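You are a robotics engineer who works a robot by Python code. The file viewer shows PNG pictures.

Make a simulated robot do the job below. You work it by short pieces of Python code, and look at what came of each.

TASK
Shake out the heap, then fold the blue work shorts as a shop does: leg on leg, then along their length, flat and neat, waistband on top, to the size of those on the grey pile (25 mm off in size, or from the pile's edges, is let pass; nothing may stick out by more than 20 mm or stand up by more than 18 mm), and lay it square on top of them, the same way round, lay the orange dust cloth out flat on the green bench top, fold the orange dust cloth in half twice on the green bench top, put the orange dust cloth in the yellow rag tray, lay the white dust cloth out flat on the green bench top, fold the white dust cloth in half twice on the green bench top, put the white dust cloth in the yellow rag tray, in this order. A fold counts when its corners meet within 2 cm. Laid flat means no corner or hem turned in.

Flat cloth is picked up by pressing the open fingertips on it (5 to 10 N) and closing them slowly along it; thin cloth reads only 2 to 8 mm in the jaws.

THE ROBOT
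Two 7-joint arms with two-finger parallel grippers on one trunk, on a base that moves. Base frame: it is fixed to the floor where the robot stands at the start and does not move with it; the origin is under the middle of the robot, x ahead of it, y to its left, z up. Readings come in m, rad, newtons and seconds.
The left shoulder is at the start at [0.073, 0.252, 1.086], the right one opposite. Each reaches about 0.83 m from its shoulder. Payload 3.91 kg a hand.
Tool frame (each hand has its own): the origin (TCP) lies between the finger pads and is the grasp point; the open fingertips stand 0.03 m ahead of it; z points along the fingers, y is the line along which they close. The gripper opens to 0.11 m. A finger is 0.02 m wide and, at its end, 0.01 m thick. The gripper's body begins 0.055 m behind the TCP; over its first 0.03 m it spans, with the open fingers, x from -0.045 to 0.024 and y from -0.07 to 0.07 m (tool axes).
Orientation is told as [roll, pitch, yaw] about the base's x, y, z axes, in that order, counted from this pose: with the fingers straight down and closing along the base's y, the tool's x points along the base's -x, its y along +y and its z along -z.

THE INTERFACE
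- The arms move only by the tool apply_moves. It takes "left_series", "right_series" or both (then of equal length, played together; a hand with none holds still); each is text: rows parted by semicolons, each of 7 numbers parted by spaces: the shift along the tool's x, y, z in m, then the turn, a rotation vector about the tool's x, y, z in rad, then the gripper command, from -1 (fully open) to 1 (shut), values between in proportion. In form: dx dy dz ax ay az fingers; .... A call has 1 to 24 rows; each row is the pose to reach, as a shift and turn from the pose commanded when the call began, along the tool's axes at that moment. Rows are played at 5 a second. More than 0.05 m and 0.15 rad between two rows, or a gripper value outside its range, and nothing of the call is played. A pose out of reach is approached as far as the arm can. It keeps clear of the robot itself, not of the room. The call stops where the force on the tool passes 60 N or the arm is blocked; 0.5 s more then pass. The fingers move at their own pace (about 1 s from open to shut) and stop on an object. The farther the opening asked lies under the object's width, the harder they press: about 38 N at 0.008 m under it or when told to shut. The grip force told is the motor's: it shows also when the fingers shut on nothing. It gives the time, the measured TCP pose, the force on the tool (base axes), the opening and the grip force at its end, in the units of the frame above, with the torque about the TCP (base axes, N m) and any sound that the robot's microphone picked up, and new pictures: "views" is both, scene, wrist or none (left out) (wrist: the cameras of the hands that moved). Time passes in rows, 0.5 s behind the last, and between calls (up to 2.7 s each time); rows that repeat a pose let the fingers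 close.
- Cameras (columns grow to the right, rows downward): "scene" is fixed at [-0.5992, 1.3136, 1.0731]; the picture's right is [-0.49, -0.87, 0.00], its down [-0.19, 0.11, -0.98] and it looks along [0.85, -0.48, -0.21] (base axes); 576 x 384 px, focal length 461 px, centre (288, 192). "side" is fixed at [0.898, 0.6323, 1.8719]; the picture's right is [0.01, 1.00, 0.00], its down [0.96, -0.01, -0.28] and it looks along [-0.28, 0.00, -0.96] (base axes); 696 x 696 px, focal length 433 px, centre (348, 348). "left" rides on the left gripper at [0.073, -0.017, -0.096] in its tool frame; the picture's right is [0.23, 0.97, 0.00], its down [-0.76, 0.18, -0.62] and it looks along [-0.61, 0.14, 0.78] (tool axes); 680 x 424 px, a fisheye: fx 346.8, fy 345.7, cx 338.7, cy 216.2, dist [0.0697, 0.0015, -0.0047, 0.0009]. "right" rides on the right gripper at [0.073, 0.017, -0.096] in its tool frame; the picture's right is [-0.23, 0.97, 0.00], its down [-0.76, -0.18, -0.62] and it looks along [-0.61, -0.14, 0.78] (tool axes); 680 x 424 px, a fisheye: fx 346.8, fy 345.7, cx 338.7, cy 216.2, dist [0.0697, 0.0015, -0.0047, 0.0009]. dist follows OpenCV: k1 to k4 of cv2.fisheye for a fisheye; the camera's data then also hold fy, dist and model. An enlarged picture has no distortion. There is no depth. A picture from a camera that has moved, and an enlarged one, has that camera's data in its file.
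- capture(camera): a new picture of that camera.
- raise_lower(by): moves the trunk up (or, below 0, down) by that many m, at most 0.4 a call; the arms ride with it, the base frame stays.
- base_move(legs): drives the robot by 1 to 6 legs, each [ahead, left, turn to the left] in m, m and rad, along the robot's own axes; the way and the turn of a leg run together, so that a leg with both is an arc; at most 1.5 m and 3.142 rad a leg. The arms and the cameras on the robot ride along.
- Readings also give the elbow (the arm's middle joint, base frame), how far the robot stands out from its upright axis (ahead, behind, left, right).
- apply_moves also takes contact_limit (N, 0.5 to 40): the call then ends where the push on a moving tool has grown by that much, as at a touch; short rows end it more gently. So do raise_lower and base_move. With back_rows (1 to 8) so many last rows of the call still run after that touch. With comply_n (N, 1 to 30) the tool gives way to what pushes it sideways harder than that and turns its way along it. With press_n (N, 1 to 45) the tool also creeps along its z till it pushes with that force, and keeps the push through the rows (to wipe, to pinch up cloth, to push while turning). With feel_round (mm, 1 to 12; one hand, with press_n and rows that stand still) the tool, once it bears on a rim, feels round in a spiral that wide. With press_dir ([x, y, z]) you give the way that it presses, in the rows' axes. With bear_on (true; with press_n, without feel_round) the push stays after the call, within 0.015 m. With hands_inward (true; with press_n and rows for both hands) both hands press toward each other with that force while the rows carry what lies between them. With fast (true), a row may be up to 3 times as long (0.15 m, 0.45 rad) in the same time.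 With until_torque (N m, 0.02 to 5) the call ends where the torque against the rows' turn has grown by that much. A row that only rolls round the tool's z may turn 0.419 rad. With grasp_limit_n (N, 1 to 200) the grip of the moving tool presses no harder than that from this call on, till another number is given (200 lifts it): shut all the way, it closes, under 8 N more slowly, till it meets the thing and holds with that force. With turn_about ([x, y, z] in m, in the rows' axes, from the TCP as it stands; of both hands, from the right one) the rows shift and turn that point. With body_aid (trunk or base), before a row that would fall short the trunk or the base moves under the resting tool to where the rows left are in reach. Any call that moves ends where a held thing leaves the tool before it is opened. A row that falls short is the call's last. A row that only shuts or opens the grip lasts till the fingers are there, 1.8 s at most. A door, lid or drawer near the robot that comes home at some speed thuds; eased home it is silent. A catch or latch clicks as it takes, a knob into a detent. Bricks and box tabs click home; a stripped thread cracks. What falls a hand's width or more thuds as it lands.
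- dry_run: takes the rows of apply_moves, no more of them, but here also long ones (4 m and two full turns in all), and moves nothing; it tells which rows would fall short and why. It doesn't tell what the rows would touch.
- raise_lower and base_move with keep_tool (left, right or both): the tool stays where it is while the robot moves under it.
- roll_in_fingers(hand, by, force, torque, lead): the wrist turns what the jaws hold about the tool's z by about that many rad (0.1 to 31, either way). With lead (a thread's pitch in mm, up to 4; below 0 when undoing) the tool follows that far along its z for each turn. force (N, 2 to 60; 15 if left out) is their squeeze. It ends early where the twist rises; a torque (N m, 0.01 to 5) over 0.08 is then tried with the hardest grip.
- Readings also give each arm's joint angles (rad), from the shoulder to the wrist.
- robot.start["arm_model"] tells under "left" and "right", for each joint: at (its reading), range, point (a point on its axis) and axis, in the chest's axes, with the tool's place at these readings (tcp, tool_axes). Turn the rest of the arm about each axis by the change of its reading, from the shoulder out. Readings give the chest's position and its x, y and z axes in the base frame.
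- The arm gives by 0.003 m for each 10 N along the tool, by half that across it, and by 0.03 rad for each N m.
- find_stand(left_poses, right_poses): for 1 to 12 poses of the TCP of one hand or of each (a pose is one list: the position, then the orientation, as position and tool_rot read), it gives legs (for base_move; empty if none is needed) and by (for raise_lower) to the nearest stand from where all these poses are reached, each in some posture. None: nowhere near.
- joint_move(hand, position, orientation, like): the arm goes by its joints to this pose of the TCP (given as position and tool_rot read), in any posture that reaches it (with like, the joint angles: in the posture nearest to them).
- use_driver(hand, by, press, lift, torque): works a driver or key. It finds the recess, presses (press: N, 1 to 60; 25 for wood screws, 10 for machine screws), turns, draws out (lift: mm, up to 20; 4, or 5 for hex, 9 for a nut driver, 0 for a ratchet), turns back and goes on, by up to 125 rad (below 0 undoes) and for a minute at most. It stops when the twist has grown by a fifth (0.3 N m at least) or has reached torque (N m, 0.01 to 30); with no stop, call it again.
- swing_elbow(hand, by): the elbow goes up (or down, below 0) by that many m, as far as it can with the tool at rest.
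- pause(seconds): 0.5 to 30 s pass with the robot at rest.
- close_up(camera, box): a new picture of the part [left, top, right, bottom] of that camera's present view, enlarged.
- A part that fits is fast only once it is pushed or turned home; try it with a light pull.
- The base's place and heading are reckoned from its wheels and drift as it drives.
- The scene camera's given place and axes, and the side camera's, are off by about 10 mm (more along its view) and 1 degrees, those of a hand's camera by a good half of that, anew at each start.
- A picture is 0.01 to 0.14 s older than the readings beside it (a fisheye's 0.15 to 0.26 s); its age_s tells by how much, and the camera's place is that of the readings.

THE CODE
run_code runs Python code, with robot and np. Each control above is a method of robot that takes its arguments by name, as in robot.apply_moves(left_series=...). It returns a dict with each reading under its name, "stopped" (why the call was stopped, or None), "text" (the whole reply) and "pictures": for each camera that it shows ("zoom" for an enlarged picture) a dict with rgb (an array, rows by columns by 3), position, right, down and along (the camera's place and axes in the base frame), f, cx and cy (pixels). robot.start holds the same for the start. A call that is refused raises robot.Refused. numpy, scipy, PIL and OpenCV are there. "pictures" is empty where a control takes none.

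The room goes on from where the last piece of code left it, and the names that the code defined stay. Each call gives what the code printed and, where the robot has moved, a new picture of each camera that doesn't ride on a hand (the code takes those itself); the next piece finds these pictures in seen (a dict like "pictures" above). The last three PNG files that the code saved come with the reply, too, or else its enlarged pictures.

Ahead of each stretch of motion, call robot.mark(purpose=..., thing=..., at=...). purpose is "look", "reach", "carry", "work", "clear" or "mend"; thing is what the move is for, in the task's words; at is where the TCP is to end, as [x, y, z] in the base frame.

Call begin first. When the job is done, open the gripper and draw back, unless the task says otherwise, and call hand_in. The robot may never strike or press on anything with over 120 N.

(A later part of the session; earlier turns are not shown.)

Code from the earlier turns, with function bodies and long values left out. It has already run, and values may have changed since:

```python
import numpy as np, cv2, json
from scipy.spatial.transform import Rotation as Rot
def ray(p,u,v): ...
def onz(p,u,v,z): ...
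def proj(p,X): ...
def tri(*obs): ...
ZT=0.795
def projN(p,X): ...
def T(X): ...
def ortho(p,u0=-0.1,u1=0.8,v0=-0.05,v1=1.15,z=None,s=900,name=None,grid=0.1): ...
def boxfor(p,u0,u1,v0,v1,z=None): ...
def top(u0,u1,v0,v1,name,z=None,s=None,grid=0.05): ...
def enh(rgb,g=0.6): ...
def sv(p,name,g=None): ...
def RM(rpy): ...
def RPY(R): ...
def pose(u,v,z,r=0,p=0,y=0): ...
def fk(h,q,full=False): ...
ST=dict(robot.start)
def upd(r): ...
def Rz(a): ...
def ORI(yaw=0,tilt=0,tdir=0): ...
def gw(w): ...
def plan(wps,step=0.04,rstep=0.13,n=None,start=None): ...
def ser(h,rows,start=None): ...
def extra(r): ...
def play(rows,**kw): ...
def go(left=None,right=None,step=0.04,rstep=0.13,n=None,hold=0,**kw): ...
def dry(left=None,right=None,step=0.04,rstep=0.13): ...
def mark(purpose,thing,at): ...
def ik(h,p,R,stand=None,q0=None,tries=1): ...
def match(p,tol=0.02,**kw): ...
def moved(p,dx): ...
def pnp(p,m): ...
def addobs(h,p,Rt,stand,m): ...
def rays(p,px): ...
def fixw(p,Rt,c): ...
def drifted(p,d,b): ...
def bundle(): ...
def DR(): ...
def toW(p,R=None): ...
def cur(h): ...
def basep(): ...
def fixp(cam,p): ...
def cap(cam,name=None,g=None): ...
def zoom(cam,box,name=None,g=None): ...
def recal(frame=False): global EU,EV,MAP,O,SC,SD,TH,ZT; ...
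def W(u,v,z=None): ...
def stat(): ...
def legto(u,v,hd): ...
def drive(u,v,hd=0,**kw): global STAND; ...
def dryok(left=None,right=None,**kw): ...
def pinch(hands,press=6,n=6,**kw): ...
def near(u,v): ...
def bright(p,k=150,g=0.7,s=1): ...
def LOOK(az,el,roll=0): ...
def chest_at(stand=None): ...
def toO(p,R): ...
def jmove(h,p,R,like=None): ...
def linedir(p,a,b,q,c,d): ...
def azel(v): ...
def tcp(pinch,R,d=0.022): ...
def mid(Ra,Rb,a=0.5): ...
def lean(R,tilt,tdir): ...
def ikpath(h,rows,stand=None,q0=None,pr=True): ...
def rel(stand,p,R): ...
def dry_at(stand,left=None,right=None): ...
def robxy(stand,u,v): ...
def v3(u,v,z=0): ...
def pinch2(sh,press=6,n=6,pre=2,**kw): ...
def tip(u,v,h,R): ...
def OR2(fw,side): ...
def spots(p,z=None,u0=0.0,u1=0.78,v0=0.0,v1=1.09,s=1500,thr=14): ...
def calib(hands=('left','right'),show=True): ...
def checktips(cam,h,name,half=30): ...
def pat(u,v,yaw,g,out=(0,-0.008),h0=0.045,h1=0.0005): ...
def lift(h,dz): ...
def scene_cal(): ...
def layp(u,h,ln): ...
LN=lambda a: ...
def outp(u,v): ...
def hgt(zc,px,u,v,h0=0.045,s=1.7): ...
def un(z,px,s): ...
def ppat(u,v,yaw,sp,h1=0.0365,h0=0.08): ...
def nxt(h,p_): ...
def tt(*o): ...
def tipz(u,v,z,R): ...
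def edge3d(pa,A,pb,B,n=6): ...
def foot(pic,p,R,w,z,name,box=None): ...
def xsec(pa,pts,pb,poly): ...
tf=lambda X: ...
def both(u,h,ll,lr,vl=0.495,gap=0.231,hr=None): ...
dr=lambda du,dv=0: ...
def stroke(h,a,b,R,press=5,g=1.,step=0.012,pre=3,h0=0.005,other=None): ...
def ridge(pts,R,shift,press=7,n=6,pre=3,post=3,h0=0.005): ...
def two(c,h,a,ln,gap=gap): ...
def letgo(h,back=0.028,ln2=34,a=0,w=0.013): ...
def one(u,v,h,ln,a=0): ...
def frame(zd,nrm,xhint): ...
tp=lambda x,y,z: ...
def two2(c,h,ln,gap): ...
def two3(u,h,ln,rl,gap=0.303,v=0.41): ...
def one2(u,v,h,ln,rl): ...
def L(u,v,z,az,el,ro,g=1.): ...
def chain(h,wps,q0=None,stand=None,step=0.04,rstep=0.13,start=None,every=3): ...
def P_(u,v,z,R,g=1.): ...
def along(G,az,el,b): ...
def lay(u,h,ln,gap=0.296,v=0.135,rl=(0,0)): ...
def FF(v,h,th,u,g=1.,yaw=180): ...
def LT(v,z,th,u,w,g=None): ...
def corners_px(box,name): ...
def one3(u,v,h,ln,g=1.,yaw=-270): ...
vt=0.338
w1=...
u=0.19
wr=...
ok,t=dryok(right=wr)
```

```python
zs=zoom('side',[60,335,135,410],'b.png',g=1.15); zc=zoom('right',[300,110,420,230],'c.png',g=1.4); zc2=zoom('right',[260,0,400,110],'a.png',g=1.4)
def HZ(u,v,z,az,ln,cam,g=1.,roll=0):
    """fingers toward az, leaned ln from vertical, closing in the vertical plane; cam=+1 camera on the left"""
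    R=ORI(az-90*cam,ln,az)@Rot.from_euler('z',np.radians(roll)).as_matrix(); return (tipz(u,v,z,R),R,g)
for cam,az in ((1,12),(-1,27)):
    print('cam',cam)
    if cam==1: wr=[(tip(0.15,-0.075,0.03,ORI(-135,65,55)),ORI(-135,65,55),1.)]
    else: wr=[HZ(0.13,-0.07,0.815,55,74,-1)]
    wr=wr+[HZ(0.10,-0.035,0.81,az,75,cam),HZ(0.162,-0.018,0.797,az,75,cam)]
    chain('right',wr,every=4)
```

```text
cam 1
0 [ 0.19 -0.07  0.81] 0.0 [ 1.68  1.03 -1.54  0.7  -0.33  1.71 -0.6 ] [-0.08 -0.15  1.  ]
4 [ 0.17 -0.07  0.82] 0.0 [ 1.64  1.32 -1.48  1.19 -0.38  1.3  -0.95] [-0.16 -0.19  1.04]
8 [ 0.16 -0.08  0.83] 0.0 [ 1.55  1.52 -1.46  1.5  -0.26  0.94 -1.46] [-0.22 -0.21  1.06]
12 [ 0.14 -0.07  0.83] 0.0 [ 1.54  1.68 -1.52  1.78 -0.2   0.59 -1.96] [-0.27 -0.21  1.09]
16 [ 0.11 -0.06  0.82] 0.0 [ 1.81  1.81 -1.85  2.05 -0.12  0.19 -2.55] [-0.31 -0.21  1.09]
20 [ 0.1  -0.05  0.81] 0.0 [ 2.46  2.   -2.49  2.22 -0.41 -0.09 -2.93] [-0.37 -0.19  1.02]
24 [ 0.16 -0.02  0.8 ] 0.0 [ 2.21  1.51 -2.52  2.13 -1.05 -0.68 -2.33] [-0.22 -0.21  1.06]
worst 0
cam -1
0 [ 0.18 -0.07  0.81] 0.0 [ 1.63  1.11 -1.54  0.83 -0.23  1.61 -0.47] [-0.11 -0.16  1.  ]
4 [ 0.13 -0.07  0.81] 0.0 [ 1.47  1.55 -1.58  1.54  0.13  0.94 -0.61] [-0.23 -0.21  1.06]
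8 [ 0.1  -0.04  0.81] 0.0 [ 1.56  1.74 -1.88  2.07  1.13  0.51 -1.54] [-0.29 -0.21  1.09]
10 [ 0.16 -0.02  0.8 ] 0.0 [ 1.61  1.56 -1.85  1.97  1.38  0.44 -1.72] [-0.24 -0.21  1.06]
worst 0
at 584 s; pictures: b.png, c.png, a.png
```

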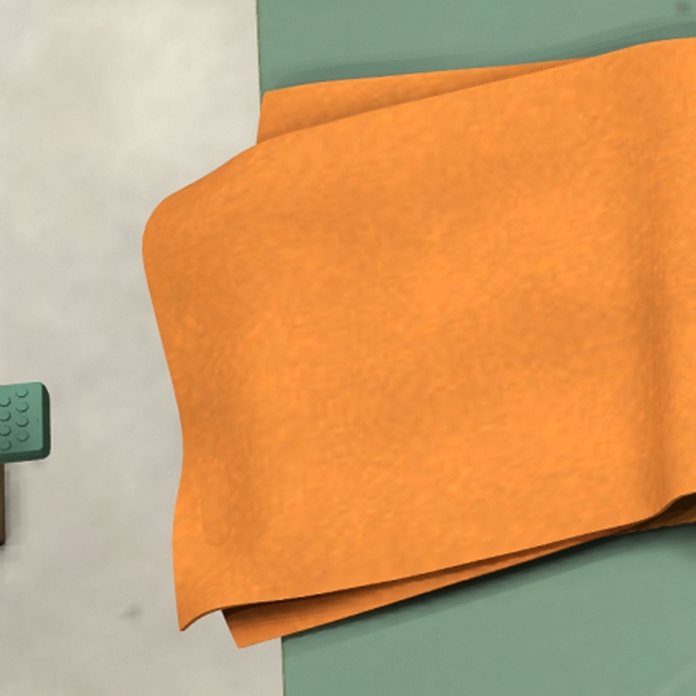

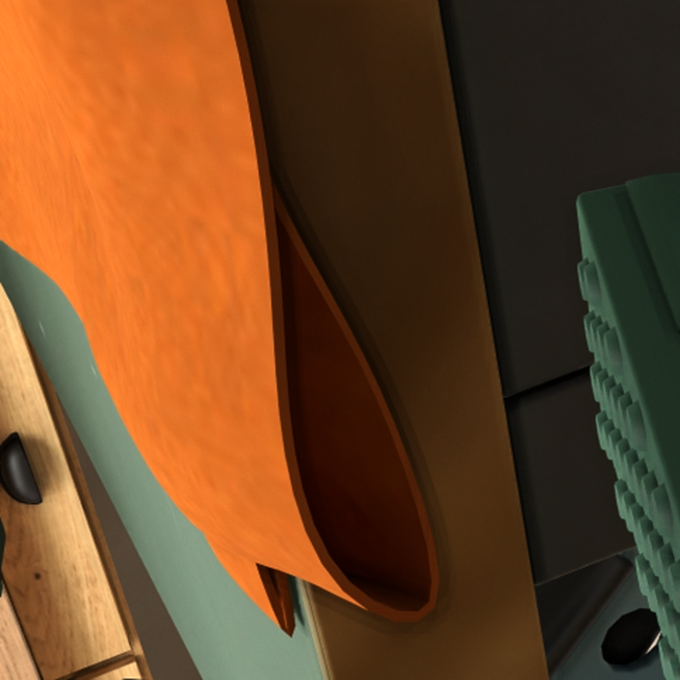

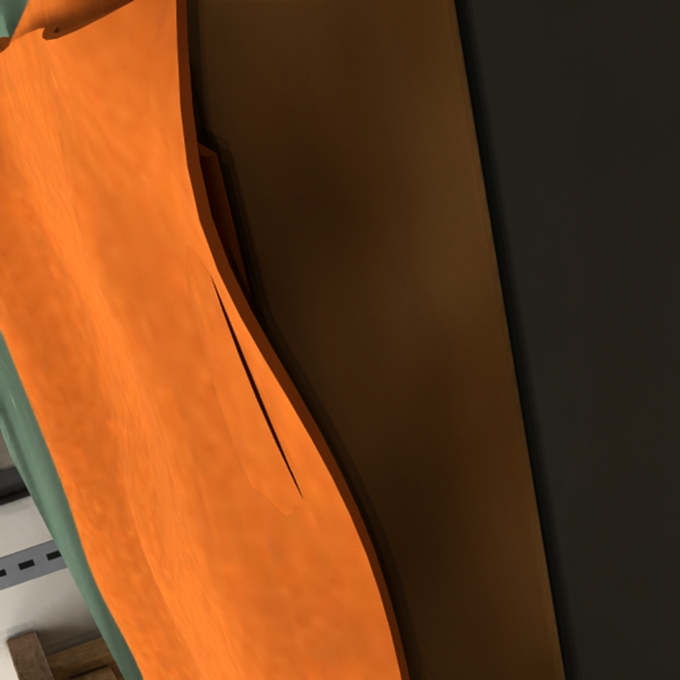

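```python
zw=zoom('right',[230,0,470,260],'c.png',g=1.3)
hem_s=[(180,631),(176,580),(173,525),(180,480),(183,445),(175,400),(163,345),(150,290),(142,245),(148,218),(163,198),(200,177),(255,147)]
H1=xsec(zw,[(202,0),(205,60),(215,115),(240,165),(275,225),(303,285),(322,350),(332,420),(336,480)],zs,hem_s)
H2=xsec(zc,[(280,330),(287,430),(300,500),(325,560),(355,595),(385,615)],zs,hem_s)
def onV(p,px,v):
    o,d=ray(p,*px); a=T(o)[1]; b=T(o+d)[1]-a; return o+d*(v-a)/b
for px in [(385,615),(410,618),(430,605),(435,570),(425,500),(400,420),(360,335),(320,260),(275,180)]:
    print(px,[np.round(T(onV(zc,px,v)),4) for v in (-0.032,-0.026)])
c0=onz(zs,180,631,0.797); print(T(c0)); HH=np.r_[[c0],H1[:8],H2[1:]]; print(np.round(np.cumsum(np.linalg.norm(np.diff(HH,axis=0),axis=1)),4))
```

```text
(202, 0) [ 0.26  -0.026  0.804] 0.2
(205, 60) [ 0.252 -0.026  0.806] 0.9
(215, 115) [ 0.244 -0.026  0.806] 0.3
(240, 165) [ 0.235 -0.027  0.804] 0.6
(275, 225) [ 0.224 -0.027  0.801] 0.5
(303, 285) [ 0.211 -0.027  0.798] 0.3
(322, 350) [ 0.198 -0.029  0.798] 0.1
(332, 420) [ 0.183 -0.031  0.799] 0.6
(336, 480) [ 0.169 -0.032  0.802] 1.0
(280, 330) [ 0.174 -0.032  0.801] 0.5
(287, 430) [ 0.163 -0.033  0.803] 0.5
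(300, 500) [ 0.156 -0.034  0.804] 0.6
(325, 560) [ 0.132 -0.014  0.799] 0.1
(355, 595) [ 0.139 -0.03   0.8  ] 0.9
(385, 615) [ 0.137 -0.032  0.798] 6.0
(385, 615) [array([ 0.1365, -0.032 ,  0.7974]), array([ 0.1314, -0.026 ,  0.796 ])]
(410, 618) [array([ 0.1349, -0.032 ,  0.7948]), array([ 0.1297, -0.026 ,  0.7933])]
(430, 605) [array([ 0.1355, -0.032 ,  0.7924]), array([ 0.1304, -0.026 ,  0.7907])]
(435, 570) [array([ 0.1398, -0.032 ,  0.7911]), array([ 0.1348, -0.026 ,  0.7894])]
(425, 500) [array([ 0.1489, -0.032 ,  0.7907]), array([ 0.1443, -0.026 ,  0.789 ])]
(400, 420) [array([ 0.1593, -0.032 ,  0.7917]), array([ 0.1551, -0.026 ,  0.79  ])]
(360, 335) [array([ 0.1701, -0.032 ,  0.7939]), array([ 0.1663, -0.026 ,  0.7923])]
(320, 260) [array([ 0.1791, -0.032 ,  0.7962]), array([ 0.1757, -0.026 ,  0.7947])]
(275, 180) [array([ 0.1882, -0.032 ,  0.7986]), array([ 0.1852, -0.026 ,  0.7972])]
[ 0.2616 -0.0303  0.797 ]
[0.008  0.0161 0.0243 0.033  0.045  0.0576 0.0711 0.0864 0.1065 0.1142
 0.145  0.1628 0.1666]
at 584 s; pictures: c.png
```

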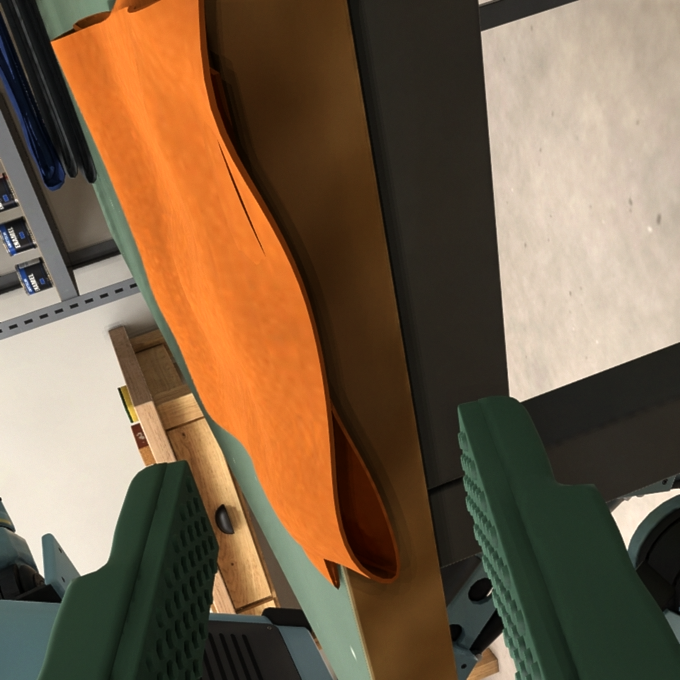

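```python
print([np.round(T(onz(zc,*q,ZT)),4) for q in ((305,600),(321,678))],[np.round(T(onz(zs,*q,ZT)),4) for q in ((258,10),(283,690))])
ug=0.148
wr=[LT(-0.05,0.778,75,ug+0.008,0.044),LT(-0.0105,0.777,78,ug,0.042)]
ok,t=dryok(right=wr); print(t)
if ok:
    mark('mend','orange dust cloth',wr[-1][0])
    r=go(right=wr,step=0.016,rstep=0.08)
    r=go(right=[LT(-0.009,0.792,78,ug,0.036)],step=0.007,contact_limit=10); stat()
    zc=zoom('right',[230,60,480,300],'c.png',g=1.3); zs=zoom('side',[55,335,145,410],'b.png',g=1.1)
```

```text
[array([ 0.1176, -0.0015,  0.7996]), array([0.1024, 0.0011, 0.7996])] [array([ 0.0888, -0.0027,  0.7996]), array([ 0.2838, -0.0021,  0.7996])]
every row is in reach
>> right joints allow a turn about the tool's z of: [3.665, -2.618] | stops so far: 1, the hardest at 62 N
>> right joints allow a turn about the tool's z of: [3.665, -2.618] | stops so far: 1, the hardest at 62 N
left T [0.1996 0.6096 1.0191] rpy [ 18.   0. -75.] F [0.7, 0.1, 0.0] w 0.0198 gf 0.1 q [ 2.2   0.84 -1.33  1.91  1.46 -1.69 -0.52]
right T [ 0.1472 -0.0362  0.8176] rpy [ -78.    0. -166.] F [0.6, 0.3, 0.2] w 0.0365 gf 0.2 q [ 1.55  1.15 -1.49  1.08 -0.22  1.55 -0.49]
base [-0.3294  0.3731] 0.0 chest [-0.2781  0.3741  1.0935] t 587.1
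at 587 s; pictures: scene, side, c.png, b.png
```

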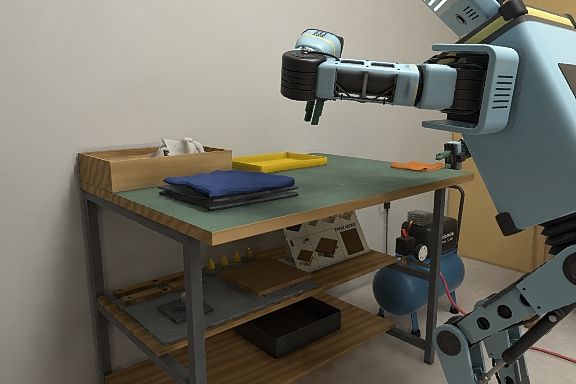

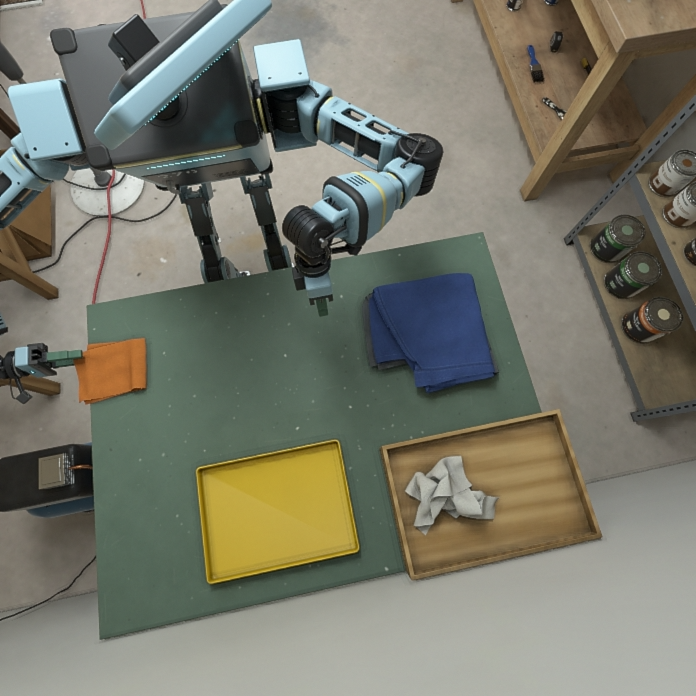

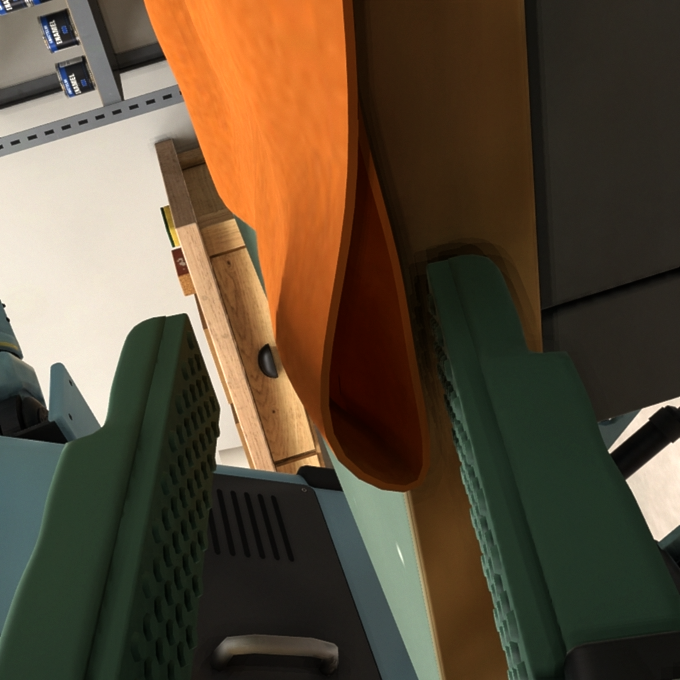

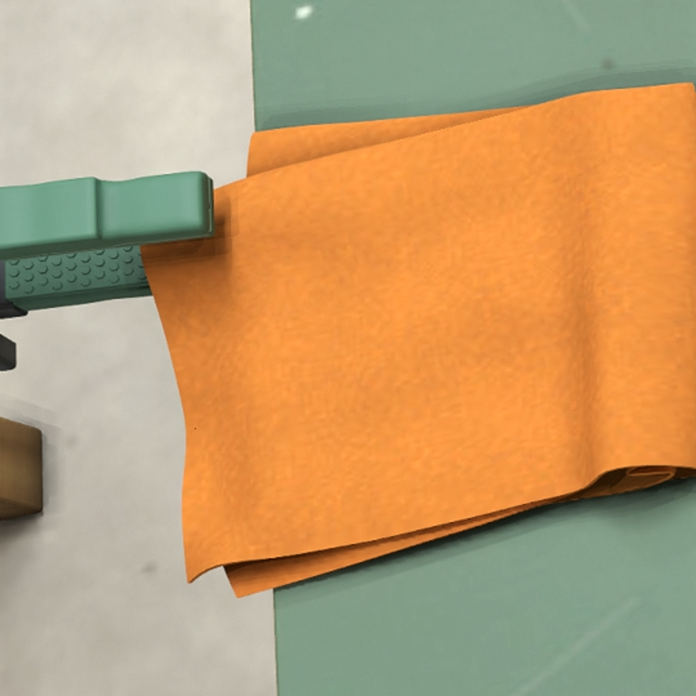

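```python
e2=FF(-0.007,0.009,78,ug,1.)
mark('mend','orange dust cloth',e2[0])
r=play({'right':[(e2[0],e2[1],gw(0.03)),e2,e2]}); print(ST['right_gripper_width'],ST['right_grasp_force'])
zc=zoom('right',[230,60,480,300],'c.png',g=1.3)
wr=[FF(0.01,0.06,58,ug),FF(0.06,0.13,30,ug+0.005),FF(0.11,0.25,8,0.19),(tip(0.26,0.2,0.40,ORI(180,8,0)),ORI(180,8,0),1.),(tip(0.35,0.30,0.49,ORI(180,25,0)),ORI(180,25,0),1.)]
chain('right',wr,every=4); print(dryok(right=wr)[1])
```

```text
>> right joints allow a turn about the tool's z of: [3.665, -2.618] | stops so far: 1, the hardest at 62 N
0.003 37.7
0 [ 0.15 -0.    0.83] 0.0 [ 1.63  1.23 -1.49  1.24 -0.33  1.43 -0.38] [-0.14 -0.18  1.02]
4 [0.15 0.04 0.9 ] 0.0 [ 1.97  1.31 -1.46  1.69 -0.91  1.31  0.27] [-0.15 -0.19  1.07]
8 [0.18 0.09 1.01] 0.0 [ 2.33  1.   -1.45  1.71 -1.21  1.66  0.78] [-0.06 -0.14  1.13]
12 [0.23 0.16 1.14] 0.0 [ 2.58  0.57 -1.47  1.3  -1.28  1.91  0.81] [ 0.   -0.03  1.22]
16 [0.3  0.25 1.25] 0.0 [ 2.75  0.02 -1.55  0.45 -1.44  1.9   0.46] [0.01 0.15 1.28]
18 [0.35 0.3  1.29] 0.028 [ 2.78 -0.17 -1.55  0.19 -1.52  1.7   0.37] [-0.01  0.21  1.28]
worst 0.028
right hand would fall short: row 18, 19 (row 18: the arm is stretched; short by 0.027 m and 0.052 rad; no clear posture reaches the last pose from here; it does with the base 0.1 m ahead and 0.0 to the left and the trunk moved by 0.15; it does with the tool turned by [0.419, -0.279, 0.157] rad about the base axes; with body_aid the robot looks for a place from which the rows are in reach)
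at 588 s; pictures: scene, side, c.png
```

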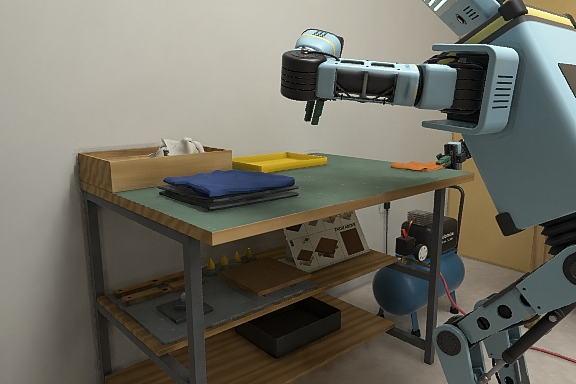

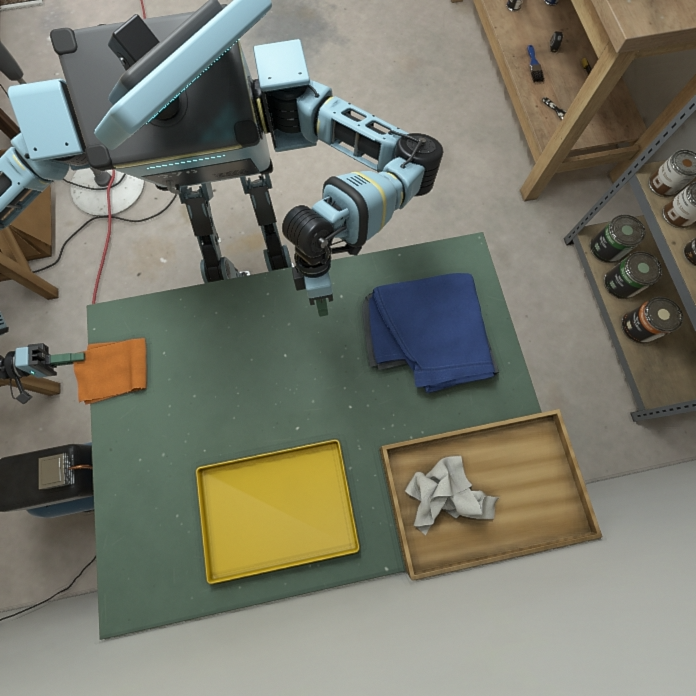

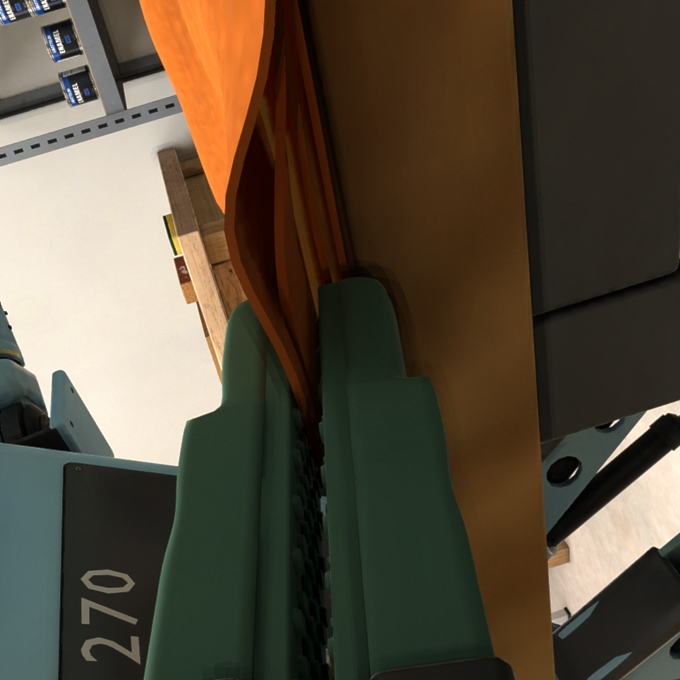

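```python
wr=[FF(0.01,0.06,58,ug),FF(0.06,0.13,30,ug+0.005),(tip(0.18,0.11,0.25,ORI(-200,12,40)),ORI(-200,12,40),1.),(tip(0.23,0.18,0.39,ORI(-235,24,10)),ORI(-235,24,10),1.),(tip(0.27,0.25,0.47,ORI(-270,36,8)),ORI(-270,36,8),1.)]
pL,RL=cur('left'); endL=L(0.27,0.47,1.02,-90,-16,0,gw(0.052))
wl=[(pL+(endL[0]-pL)*a,mid(RL,endL[1],a),gw(0.02+0.032*a)) for a in (0.15,0.3,0.52,0.78)]+[endL]
chain('right',wr,every=5); chain('left',wl,every=3); ok,t=dryok(left=wl,right=wr); print(t)
if ok:
    mark('mend','orange dust cloth',wr[-1][0])
    r=go(left=wl,right=wr,step=0.03,rstep=0.11); r=upd(robot.pause(seconds=1.0)); stat()
    za=zoom('scene',[310,20,450,150],'a.png',g=1.3); zs=zoom('side',[50,320,230,440],'b.png',g=1.1); zl=cap('left','c.png')
```

```text
0 [ 0.15 -0.    0.83] 0.0 [ 1.63  1.23 -1.49  1.23 -0.33  1.43 -0.38] [-0.14 -0.18  1.02]
5 [0.15 0.05 0.92] 0.0 [ 2.04  1.28 -1.45  1.75 -1.03  1.36  0.43] [-0.14 -0.19  1.08]
10 [0.18 0.11 1.06] 0.0 [ 2.45  0.93 -1.44  1.79 -1.33  1.7   1.28] [-0.05 -0.13  1.16]
15 [0.23 0.18 1.19] 0.0 [ 2.68  0.63 -1.44  1.5  -1.42  1.74  1.89] [-0.02 -0.05  1.24]
20 [0.27 0.25 1.27] 0.0 [ 2.78  0.4  -1.45  1.25 -1.52  1.65  2.46] [-0.01  0.02  1.28]
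worst 0
0 [0.21 0.6  0.99] 0.0 [ 2.17  0.85 -1.29  1.86  1.52 -1.62 -0.55] [-0.02  0.86  1.11]
3 [0.23 0.56 1.  ] 0.0 [ 2.06  0.85 -1.18  1.73  1.73 -1.42 -0.67] [-0.02  0.86  1.08]
6 [0.25 0.52 1.  ] 0.0 [ 1.91  0.8  -1.07  1.59  1.95 -1.27 -0.82] [-0.01  0.85  1.05]
9 [0.26 0.48 1.02] 0.0 [ 1.76  0.7  -0.93  1.43  2.18 -1.19 -1.01] [-0.    0.82  1.01]
10 [0.27 0.47 1.02] 0.0 [ 1.71  0.65 -0.89  1.37  2.25 -1.18 -1.07] [0.   0.81 0.99]
worst 0
every row is in reach
>> left joints allow a turn about the tool's z of: [2.094, -4.363] | right joints allow a turn about the tool's z of: [0.524, -5.411] | stops so far: 1, the hardest at 62 N
left T [0.2709 0.4981 1.0282] rpy [ -0. -74. -75.] F [1.2, 0.3, 0.3] w 0.052 gf 0.2 q [ 1.7   0.64 -0.89  1.36  2.25 -1.18 -1.07]
right T [0.2522 0.2499 1.2915] rpy [-36.  -4. 106.] F [1.2, -0.5, 0.0] w 0.003 gf 37.9 q [ 2.78  0.4  -1.48  1.26 -1.5   1.62  2.46]
base [-0.3295  0.3731] 0.0 chest [-0.2795  0.3743  1.0975] t 594.7
at 597 s; pictures: scene, side, a.png, b.png, c.png
```

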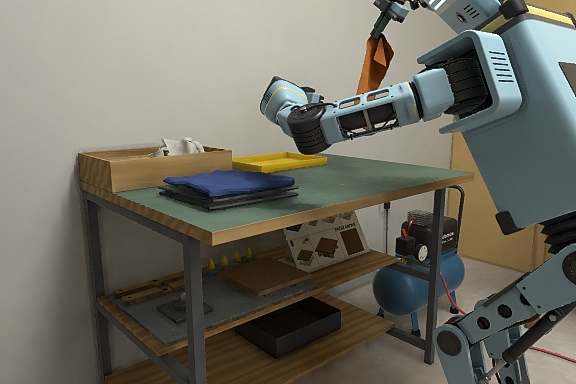

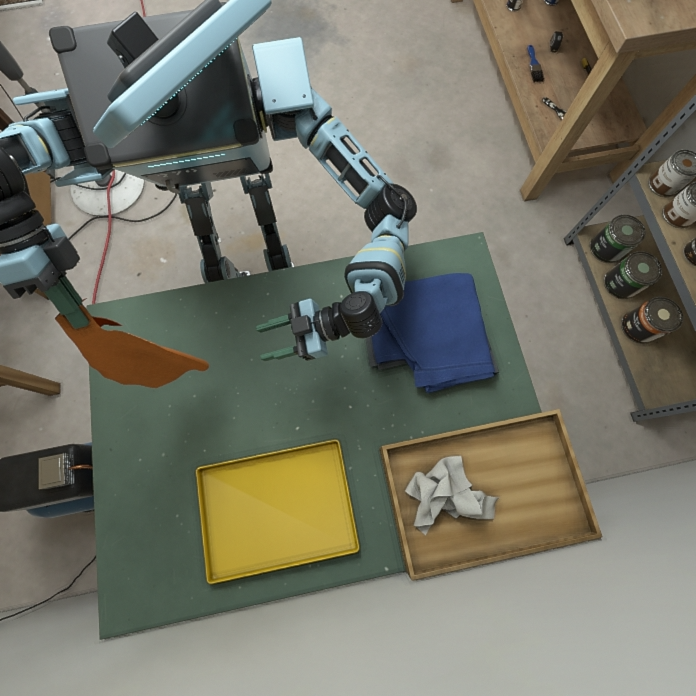

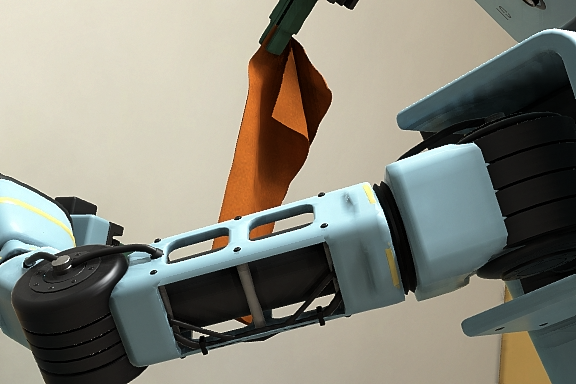

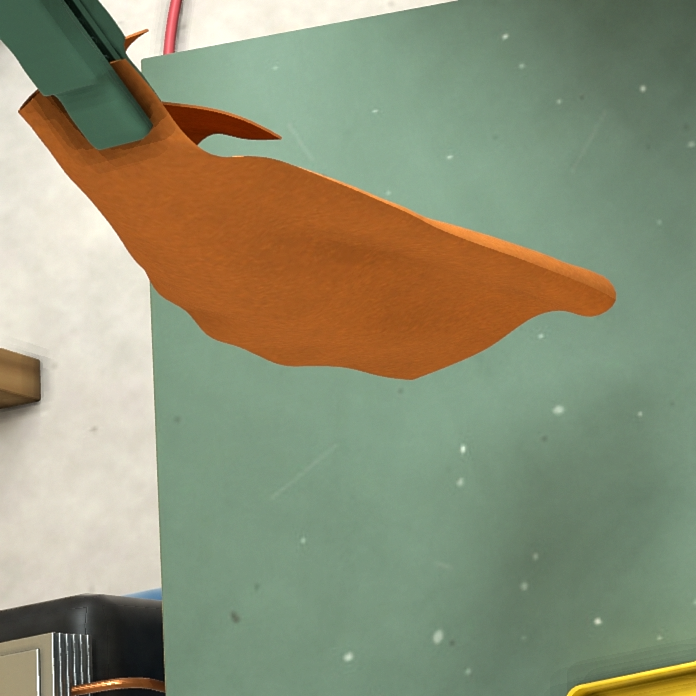

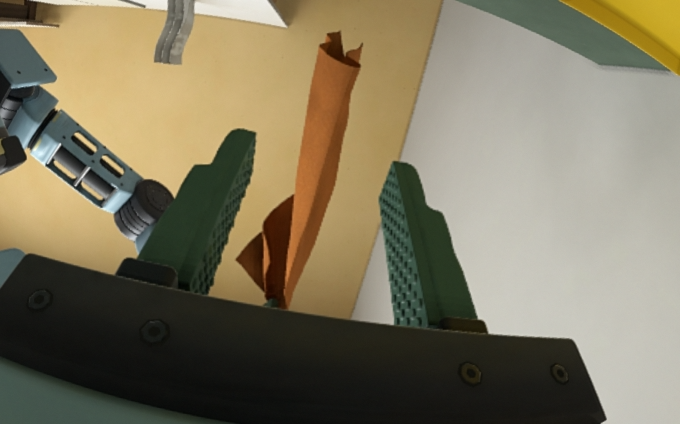

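```python
zl=zoom('left',[305,20,375,90],'c.png',g=1.2); zs=zoom('side',[140,345,220,400],'b.png',g=1.1); za=zoom('scene',[345,105,405,145],'a.png',g=1.3)
```

```text
at 597 s; pictures: c.png, b.png, a.png
```

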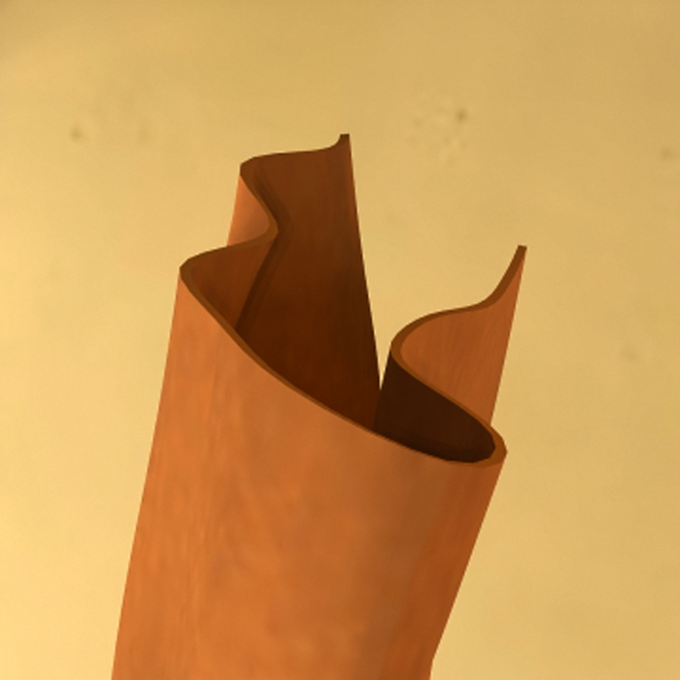

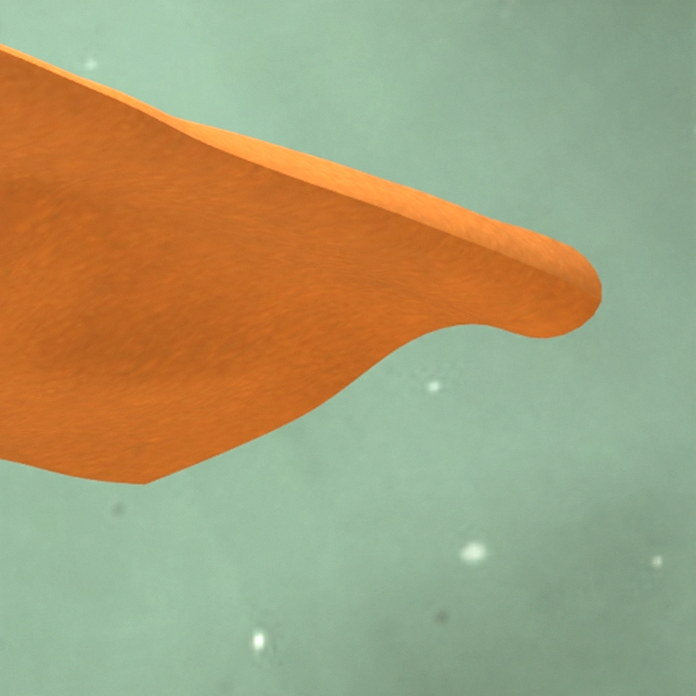

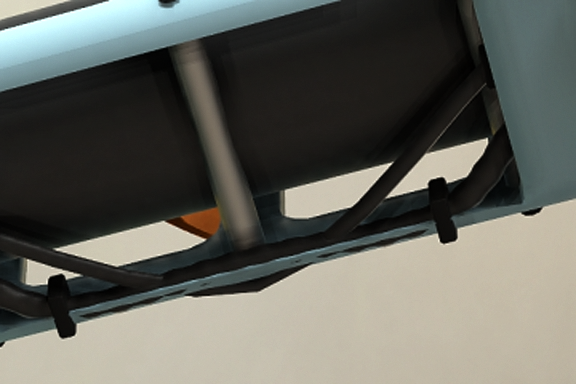

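```python
far_l=[(523,247),(510,275),(495,298),(465,308),(440,314),(410,330),(398,350),(410,372),(440,392),(470,412),(493,435),(500,455),(480,464),(450,462),(410,448),(370,431),(330,410),(290,385)]
far_s=[(145,484),(230,449),(310,412),(360,378),(400,348),(435,331),(470,324),(505,329),(540,338),(570,331),(592,314),(602,292),(597,272),(580,252)]
Hf=xsec(zs,far_s,zl,far_l); s=np.r_[0,np.cumsum(np.linalg.norm(np.diff(Hf,axis=0),axis=1))]; print(np.round(s,3))
Tf=np.array([T(x) for x in Hf]); co=np.polyfit(Tf[:11,1],Tf[:11,2],1); print(co, np.round(Tf[:,2]-np.polyval(co,Tf[:,1]),4))
def onplane(p,px,co):
    o,d=ray(p,*px); a=T(o); b=T(o+d)-a; t=(co[0]*a[1]+co[1]-a[2])/(b[2]-co[0]*b[1]); return a+t*b
allp=far_l+[(250,353),(220,320),(195,292),(185,270),(205,255),(235,246),(265,238),(272,222),(258,195),(244,170),(270,157),(320,150),(345,135)]
Pp=np.array([onplane(zl,q,co) for q in allp]); s=np.r_[0,np.cumsum(np.linalg.norm(np.diff(Pp,axis=0),axis=1))]
for q,a,b in zip(allp,Pp,s): print(q,np.round(a,3),round(b,3))
```

```text
(145, 484) [0.301 0.222 0.943] 4.7
(230, 449) [0.297 0.245 0.947] 0.8
(310, 412) [0.294 0.268 0.954] 0.4
(360, 378) [0.293 0.288 0.972] 0.7
(400, 348) [0.284 0.294 0.961] 0.6
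(435, 331) [0.282 0.304 0.964] 0.2
(470, 324) [0.283 0.314 0.966] 0.9
(505, 329) [0.284 0.32  0.961] 0.3
(540, 338) [0.291 0.332 0.971] 0.1
(570, 331) [0.291 0.34  0.973] 1.1
(592, 314) [0.287 0.345 0.97 ] 0.7
(602, 292) [0.283 0.349 0.975] 1.7
(597, 272) [0.278 0.348 0.974] 1.9
(580, 252) [0.271 0.344 0.972] 0.9
[0.    0.024 0.048 0.075 0.091 0.102 0.112 0.12  0.137 0.145 0.152 0.159
 0.165 0.173]
[0.2333 0.8926] [-0.0019 -0.0024 -0.0014  0.0127 -0.0004  0.      0.0005 -0.0063  0.0012
  0.0009 -0.0028  0.0005 -0.     -0.0008]
(523, 247) [0.302 0.21  0.942] 0.0
(510, 275) [0.298 0.237 0.948] 0.028
(495, 298) [0.295 0.258 0.953] 0.05
(465, 308) [0.29  0.271 0.956] 0.064
(440, 314) [0.287 0.279 0.958] 0.073
(410, 330) [0.283 0.294 0.961] 0.089
(398, 350) [0.282 0.307 0.964] 0.102
(410, 372) [0.283 0.317 0.967] 0.113
(440, 392) [0.286 0.323 0.968] 0.12
(470, 412) [0.288 0.329 0.969] 0.126
(493, 435) [0.29  0.337 0.971] 0.135
(500, 455) [0.29  0.345 0.973] 0.143
(480, 464) [0.288 0.351 0.975] 0.149
(450, 462) [0.285 0.353 0.975] 0.153
(410, 448) [0.282 0.352 0.975] 0.157
(370, 431) [0.278 0.349 0.974] 0.162
(330, 410) [0.274 0.344 0.973] 0.168
(290, 385) [0.27  0.338 0.971] 0.175
(250, 353) [0.266 0.328 0.969] 0.187
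(220, 320) [0.263 0.316 0.966] 0.2
(195, 292) [0.26  0.304 0.964] 0.212
(185, 270) [0.258 0.293 0.961] 0.223
(205, 255) [0.26  0.281 0.958] 0.236
(235, 246) [0.263 0.27  0.956] 0.248
(265, 238) [0.266 0.259 0.953] 0.26
(272, 222) [0.267 0.245 0.95 ] 0.273
(258, 195) [0.265 0.226 0.945] 0.293
(244, 170) [0.262 0.208 0.941] 0.313
(270, 157) [0.265 0.188 0.937] 0.333
(320, 150) [0.273 0.166 0.931] 0.357
(345, 135) [0.277 0.14  0.925] 0.383
at 597 s; pictures: none, as the robot has not moved
```

```python
G=np.array([0.2765,0.3205,0.989]); az=-108; el=-15
wl=[L(*along(G,az,el,0.07),az+4,el,0,gw(0.052)),L(*G,az,el,0,gw(0.048))]
chain('left',wl,every=2); ok,t=dryok(left=wl); print(t)
if ok:
    mark('mend','orange dust cloth',wl[-1][0])
    r=go(left=wl,step=0.022,rstep=0.1); stat()
    zl=zoom('left',[220,20,450,240],'c.png',g=1.2); zs=zoom('side',[150,335,250,410],'b.png',g=1.1)
```

```text
0 [0.29 0.44 1.02] 0.0 [ 1.76  0.49 -0.91  1.15  2.26 -1.29 -1.17] [0.03 0.76 1.  ]
2 [0.3  0.38 1.01] 0.0 [ 1.84  0.25 -0.94  0.8   2.27 -1.47 -1.34] [0.06 0.68 1.02]
4 [0.28 0.32 0.99] 0.0 [ 1.83  0.14 -0.97  0.78  2.25 -1.43 -1.36] [0.06 0.65 1.01]
worst 0
every row is in reach
>> left joints allow a turn about the tool's z of: [1.745, -4.538] | stops so far: 1, the hardest at 62 N
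left T [0.2842 0.3487 0.9975] rpy [  0. -75. -94.] F [0.2, 0.2, 0.9] w 0.0481 gf 0.0 q [ 1.83  0.15 -0.98  0.8   2.26 -1.42 -1.35]
right T [0.2522 0.25   1.2915] rpy [-36.  -4. 106.] F [1.2, 0.0, -0.3] w 0.003 gf 38.1 q [ 2.79  0.4  -1.48  1.26 -1.5   1.63  2.46]
base [-0.3295  0.3731] 0.0 chest [-0.2777  0.3742  1.0954] t 598.6
at 599 s; pictures: scene, side, c.png, b.png
```

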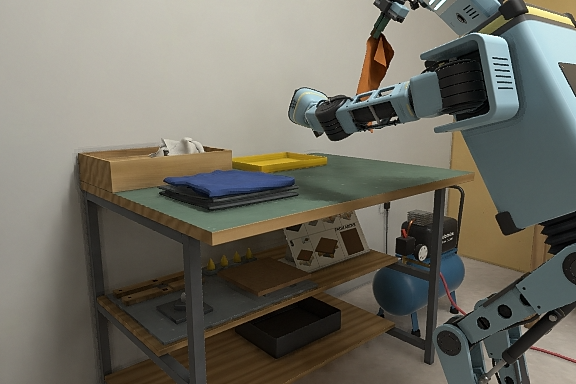

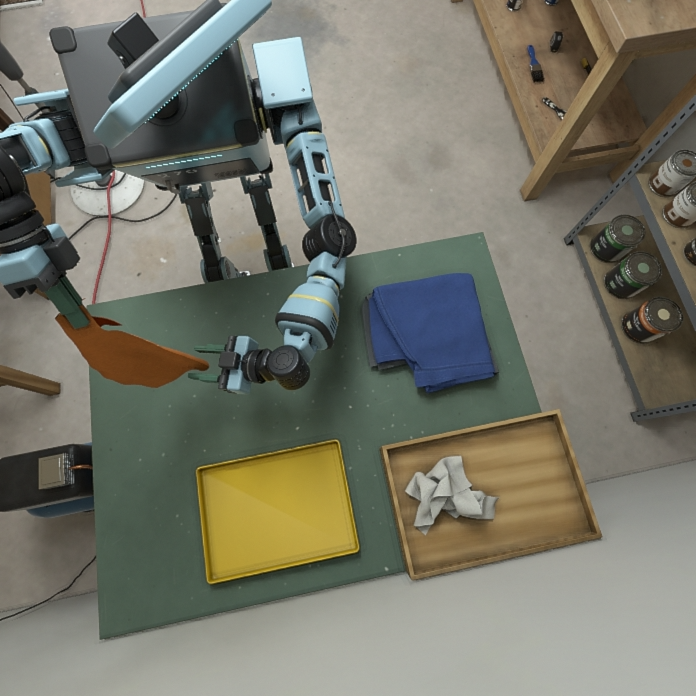

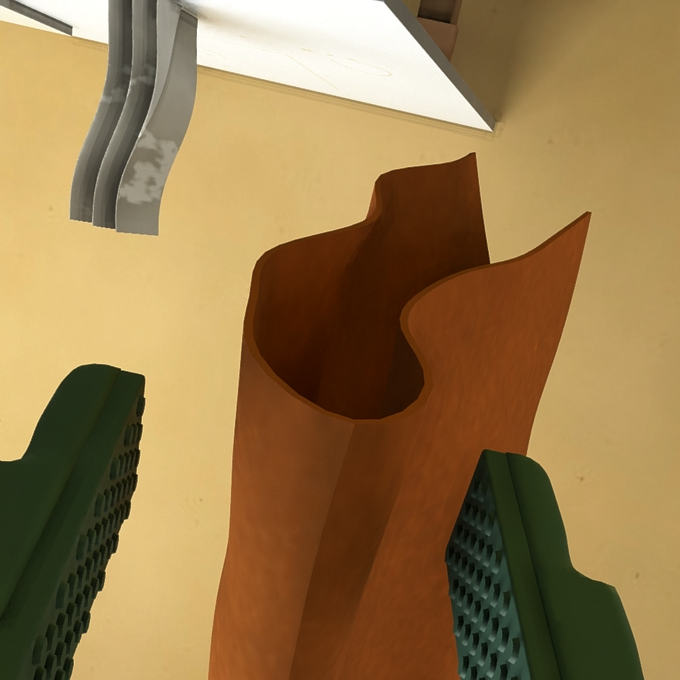

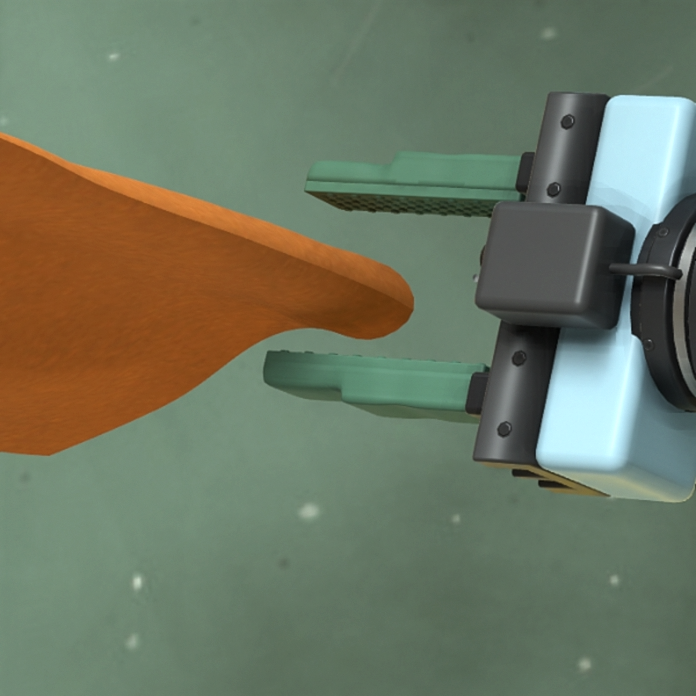

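```python
pL,RL=cur('left'); pg=wl[-1][0]
mark('mend','orange dust cloth',pg)
r=play({'left':[(pg,wl[-1][1],1.),(pg,wl[-1][1],1.)]}); print(ST['left_gripper_width'],ST['left_grasp_force'])
pL,RL=cur('left'); pR,RR=cur('right'); tL=pL+0.03*RL[:,2]; tR=pR+0.03*RR[:,2]; print(np.linalg.norm(tL-tR), np.linalg.norm((tL-0.024*RL[:,2])-(tR-0.013*RR[:,0])))
def lay2(u,h,ln,gap=0.292,vr=-0.009,ln2=None,rl=0,dip=8):
    Lp=one2(u,vr+gap,h,ln,rl); a=np.radians(ln); xh=v3(np.sin(a),0,-np.cos(a)); a2=np.radians(ln if ln2 is None else ln2); x2=v3(np.sin(a2),0,-np.cos(a2))
    d=np.radians(dip); zr=v3(0,np.cos(d),-np.sin(d)); x2=x2-(x2@zr)*zr; x2/=np.linalg.norm(x2); R=np.c_[x2,np.cross(zr,x2),zr]
    t=W(u,vr,ZT+h)-0.011*xh
    return Lp,(t-0.03*zr,R,1.)
endL,endR=lay2(0.32,0.17,32,gap=0.288)
c0=(tL+tR)/2; e1=endL[0]+0.03*endL[1][:,2]; e2=endR[0]+0.03*endR[1][:,2]; c1=(e1+e2)/2
d0=(tL-tR)/np.linalg.norm(tL-tR); d1=(e1-e2)/np.linalg.norm(e1-e2); gp=min(np.linalg.norm(tL-tR),np.linalg.norm(e1-e2))-0.006
wl=[];wr=[]
for a in (0.2,0.4,0.6,0.8):
    Rr=mid(RR,endR[1],a); Rl=mid(RL,endL[1],a); c=c0+(c1-c0)*a+np.array([0,0,0.02*np.sin(np.pi*a)]); x=d0*(1-a)+d1*a; x/=np.linalg.norm(x)
    wl.append((c+x*gp/2-0.03*Rl[:,2],Rl,1.)); wr.append((c-x*gp/2-0.03*Rr[:,2],Rr,1.))
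wl.append(endL); wr.append(endR)
uf=0.15
S=[lay2(uf+0.172,0.125,33),lay2(uf+0.145,0.103,36,ln2=38),lay2(uf+0.085,0.058,41,ln2=50),lay2(uf+0.03,0.026,44,ln2=62),lay2(uf,0.014,45,ln2=72)]
chain('left',wl+[s[0] for s in S],every=4); chain('right',wr+[s[1] for s in S],every=4); ok,t=dryok(left=wl+[s[0] for s in S],right=wr+[s[1] for s in S]); print(t)
```

```text
>> left joints allow a turn about the tool's z of: [1.745, -4.538] | stops so far: 1, the hardest at 62 N
0.0025 38.1
0.2865850405151238 0.2842368989091106
0 [0.28 0.32 0.99] 0.0 [ 1.85  0.19 -1.03  0.9   2.19 -1.35 -1.28] [0.06 0.66 1.02]
4 [0.29 0.32 0.98] 0.0 [ 2.03  0.27 -1.25  1.17  1.85 -1.17 -0.91] [0.07 0.69 1.07]
8 [0.31 0.31 0.98] 0.0 [ 2.23  0.14 -1.49  1.23  1.5  -1.22 -0.52] [0.07 0.64 1.13]
12 [0.32 0.28 0.94] 0.0 [ 2.29 -0.12 -1.71  1.09  1.26 -1.32 -0.3 ] [0.06 0.56 1.14]
16 [0.22 0.28 0.85] 0.0 [ 2.2  -0.07 -1.89  1.63  0.9  -1.39  0.29] [0.07 0.58 1.11]
18 [0.15 0.28 0.81] 0.0 [ 2.15 -0.12 -1.96  1.81  0.79 -1.53  0.52] [0.07 0.56 1.09]
worst 0
0 [0.27 0.23 1.25] 0.0 [ 2.73  0.53 -1.44  1.34 -1.46  1.56  2.4 ] [-0.02 -0.02  1.26]
4 [0.29 0.12 1.18] 0.0 [ 2.38  0.91 -1.25  1.37 -1.12  1.34  1.92] [-0.04 -0.12  1.16]
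8 [0.3  0.04 1.06] 0.0 [ 2.    0.91 -1.1   0.94 -0.71  1.52  1.28] [-0.04 -0.12  1.07]
12 [ 0.32 -0.01  0.93] 0.032 [ 1.85  0.63 -1.08  0.19 -0.6   1.9   0.76] [ 0.02 -0.05  1.03]
16 [ 0.19 -0.01  0.84] 0.0 [ 1.5   1.   -1.22  0.85 -0.32  1.7   0.2 ] [-0.09 -0.14  0.98]
18 [ 0.14 -0.01  0.82] 0.0 [ 1.35  1.14 -1.18  1.07 -0.29  1.61 -0.12] [-0.13 -0.17  0.98]
worst 0.032
right hand would fall short: row 11, 12, 13, 14 (row 11: the arm is stretched; short by 0.011 m and 0.035 rad; another posture of the arm reaches the last pose; with body_aid the robot looks for a place from which the rows are in reach)
at 600 s; pictures: scene, side
```

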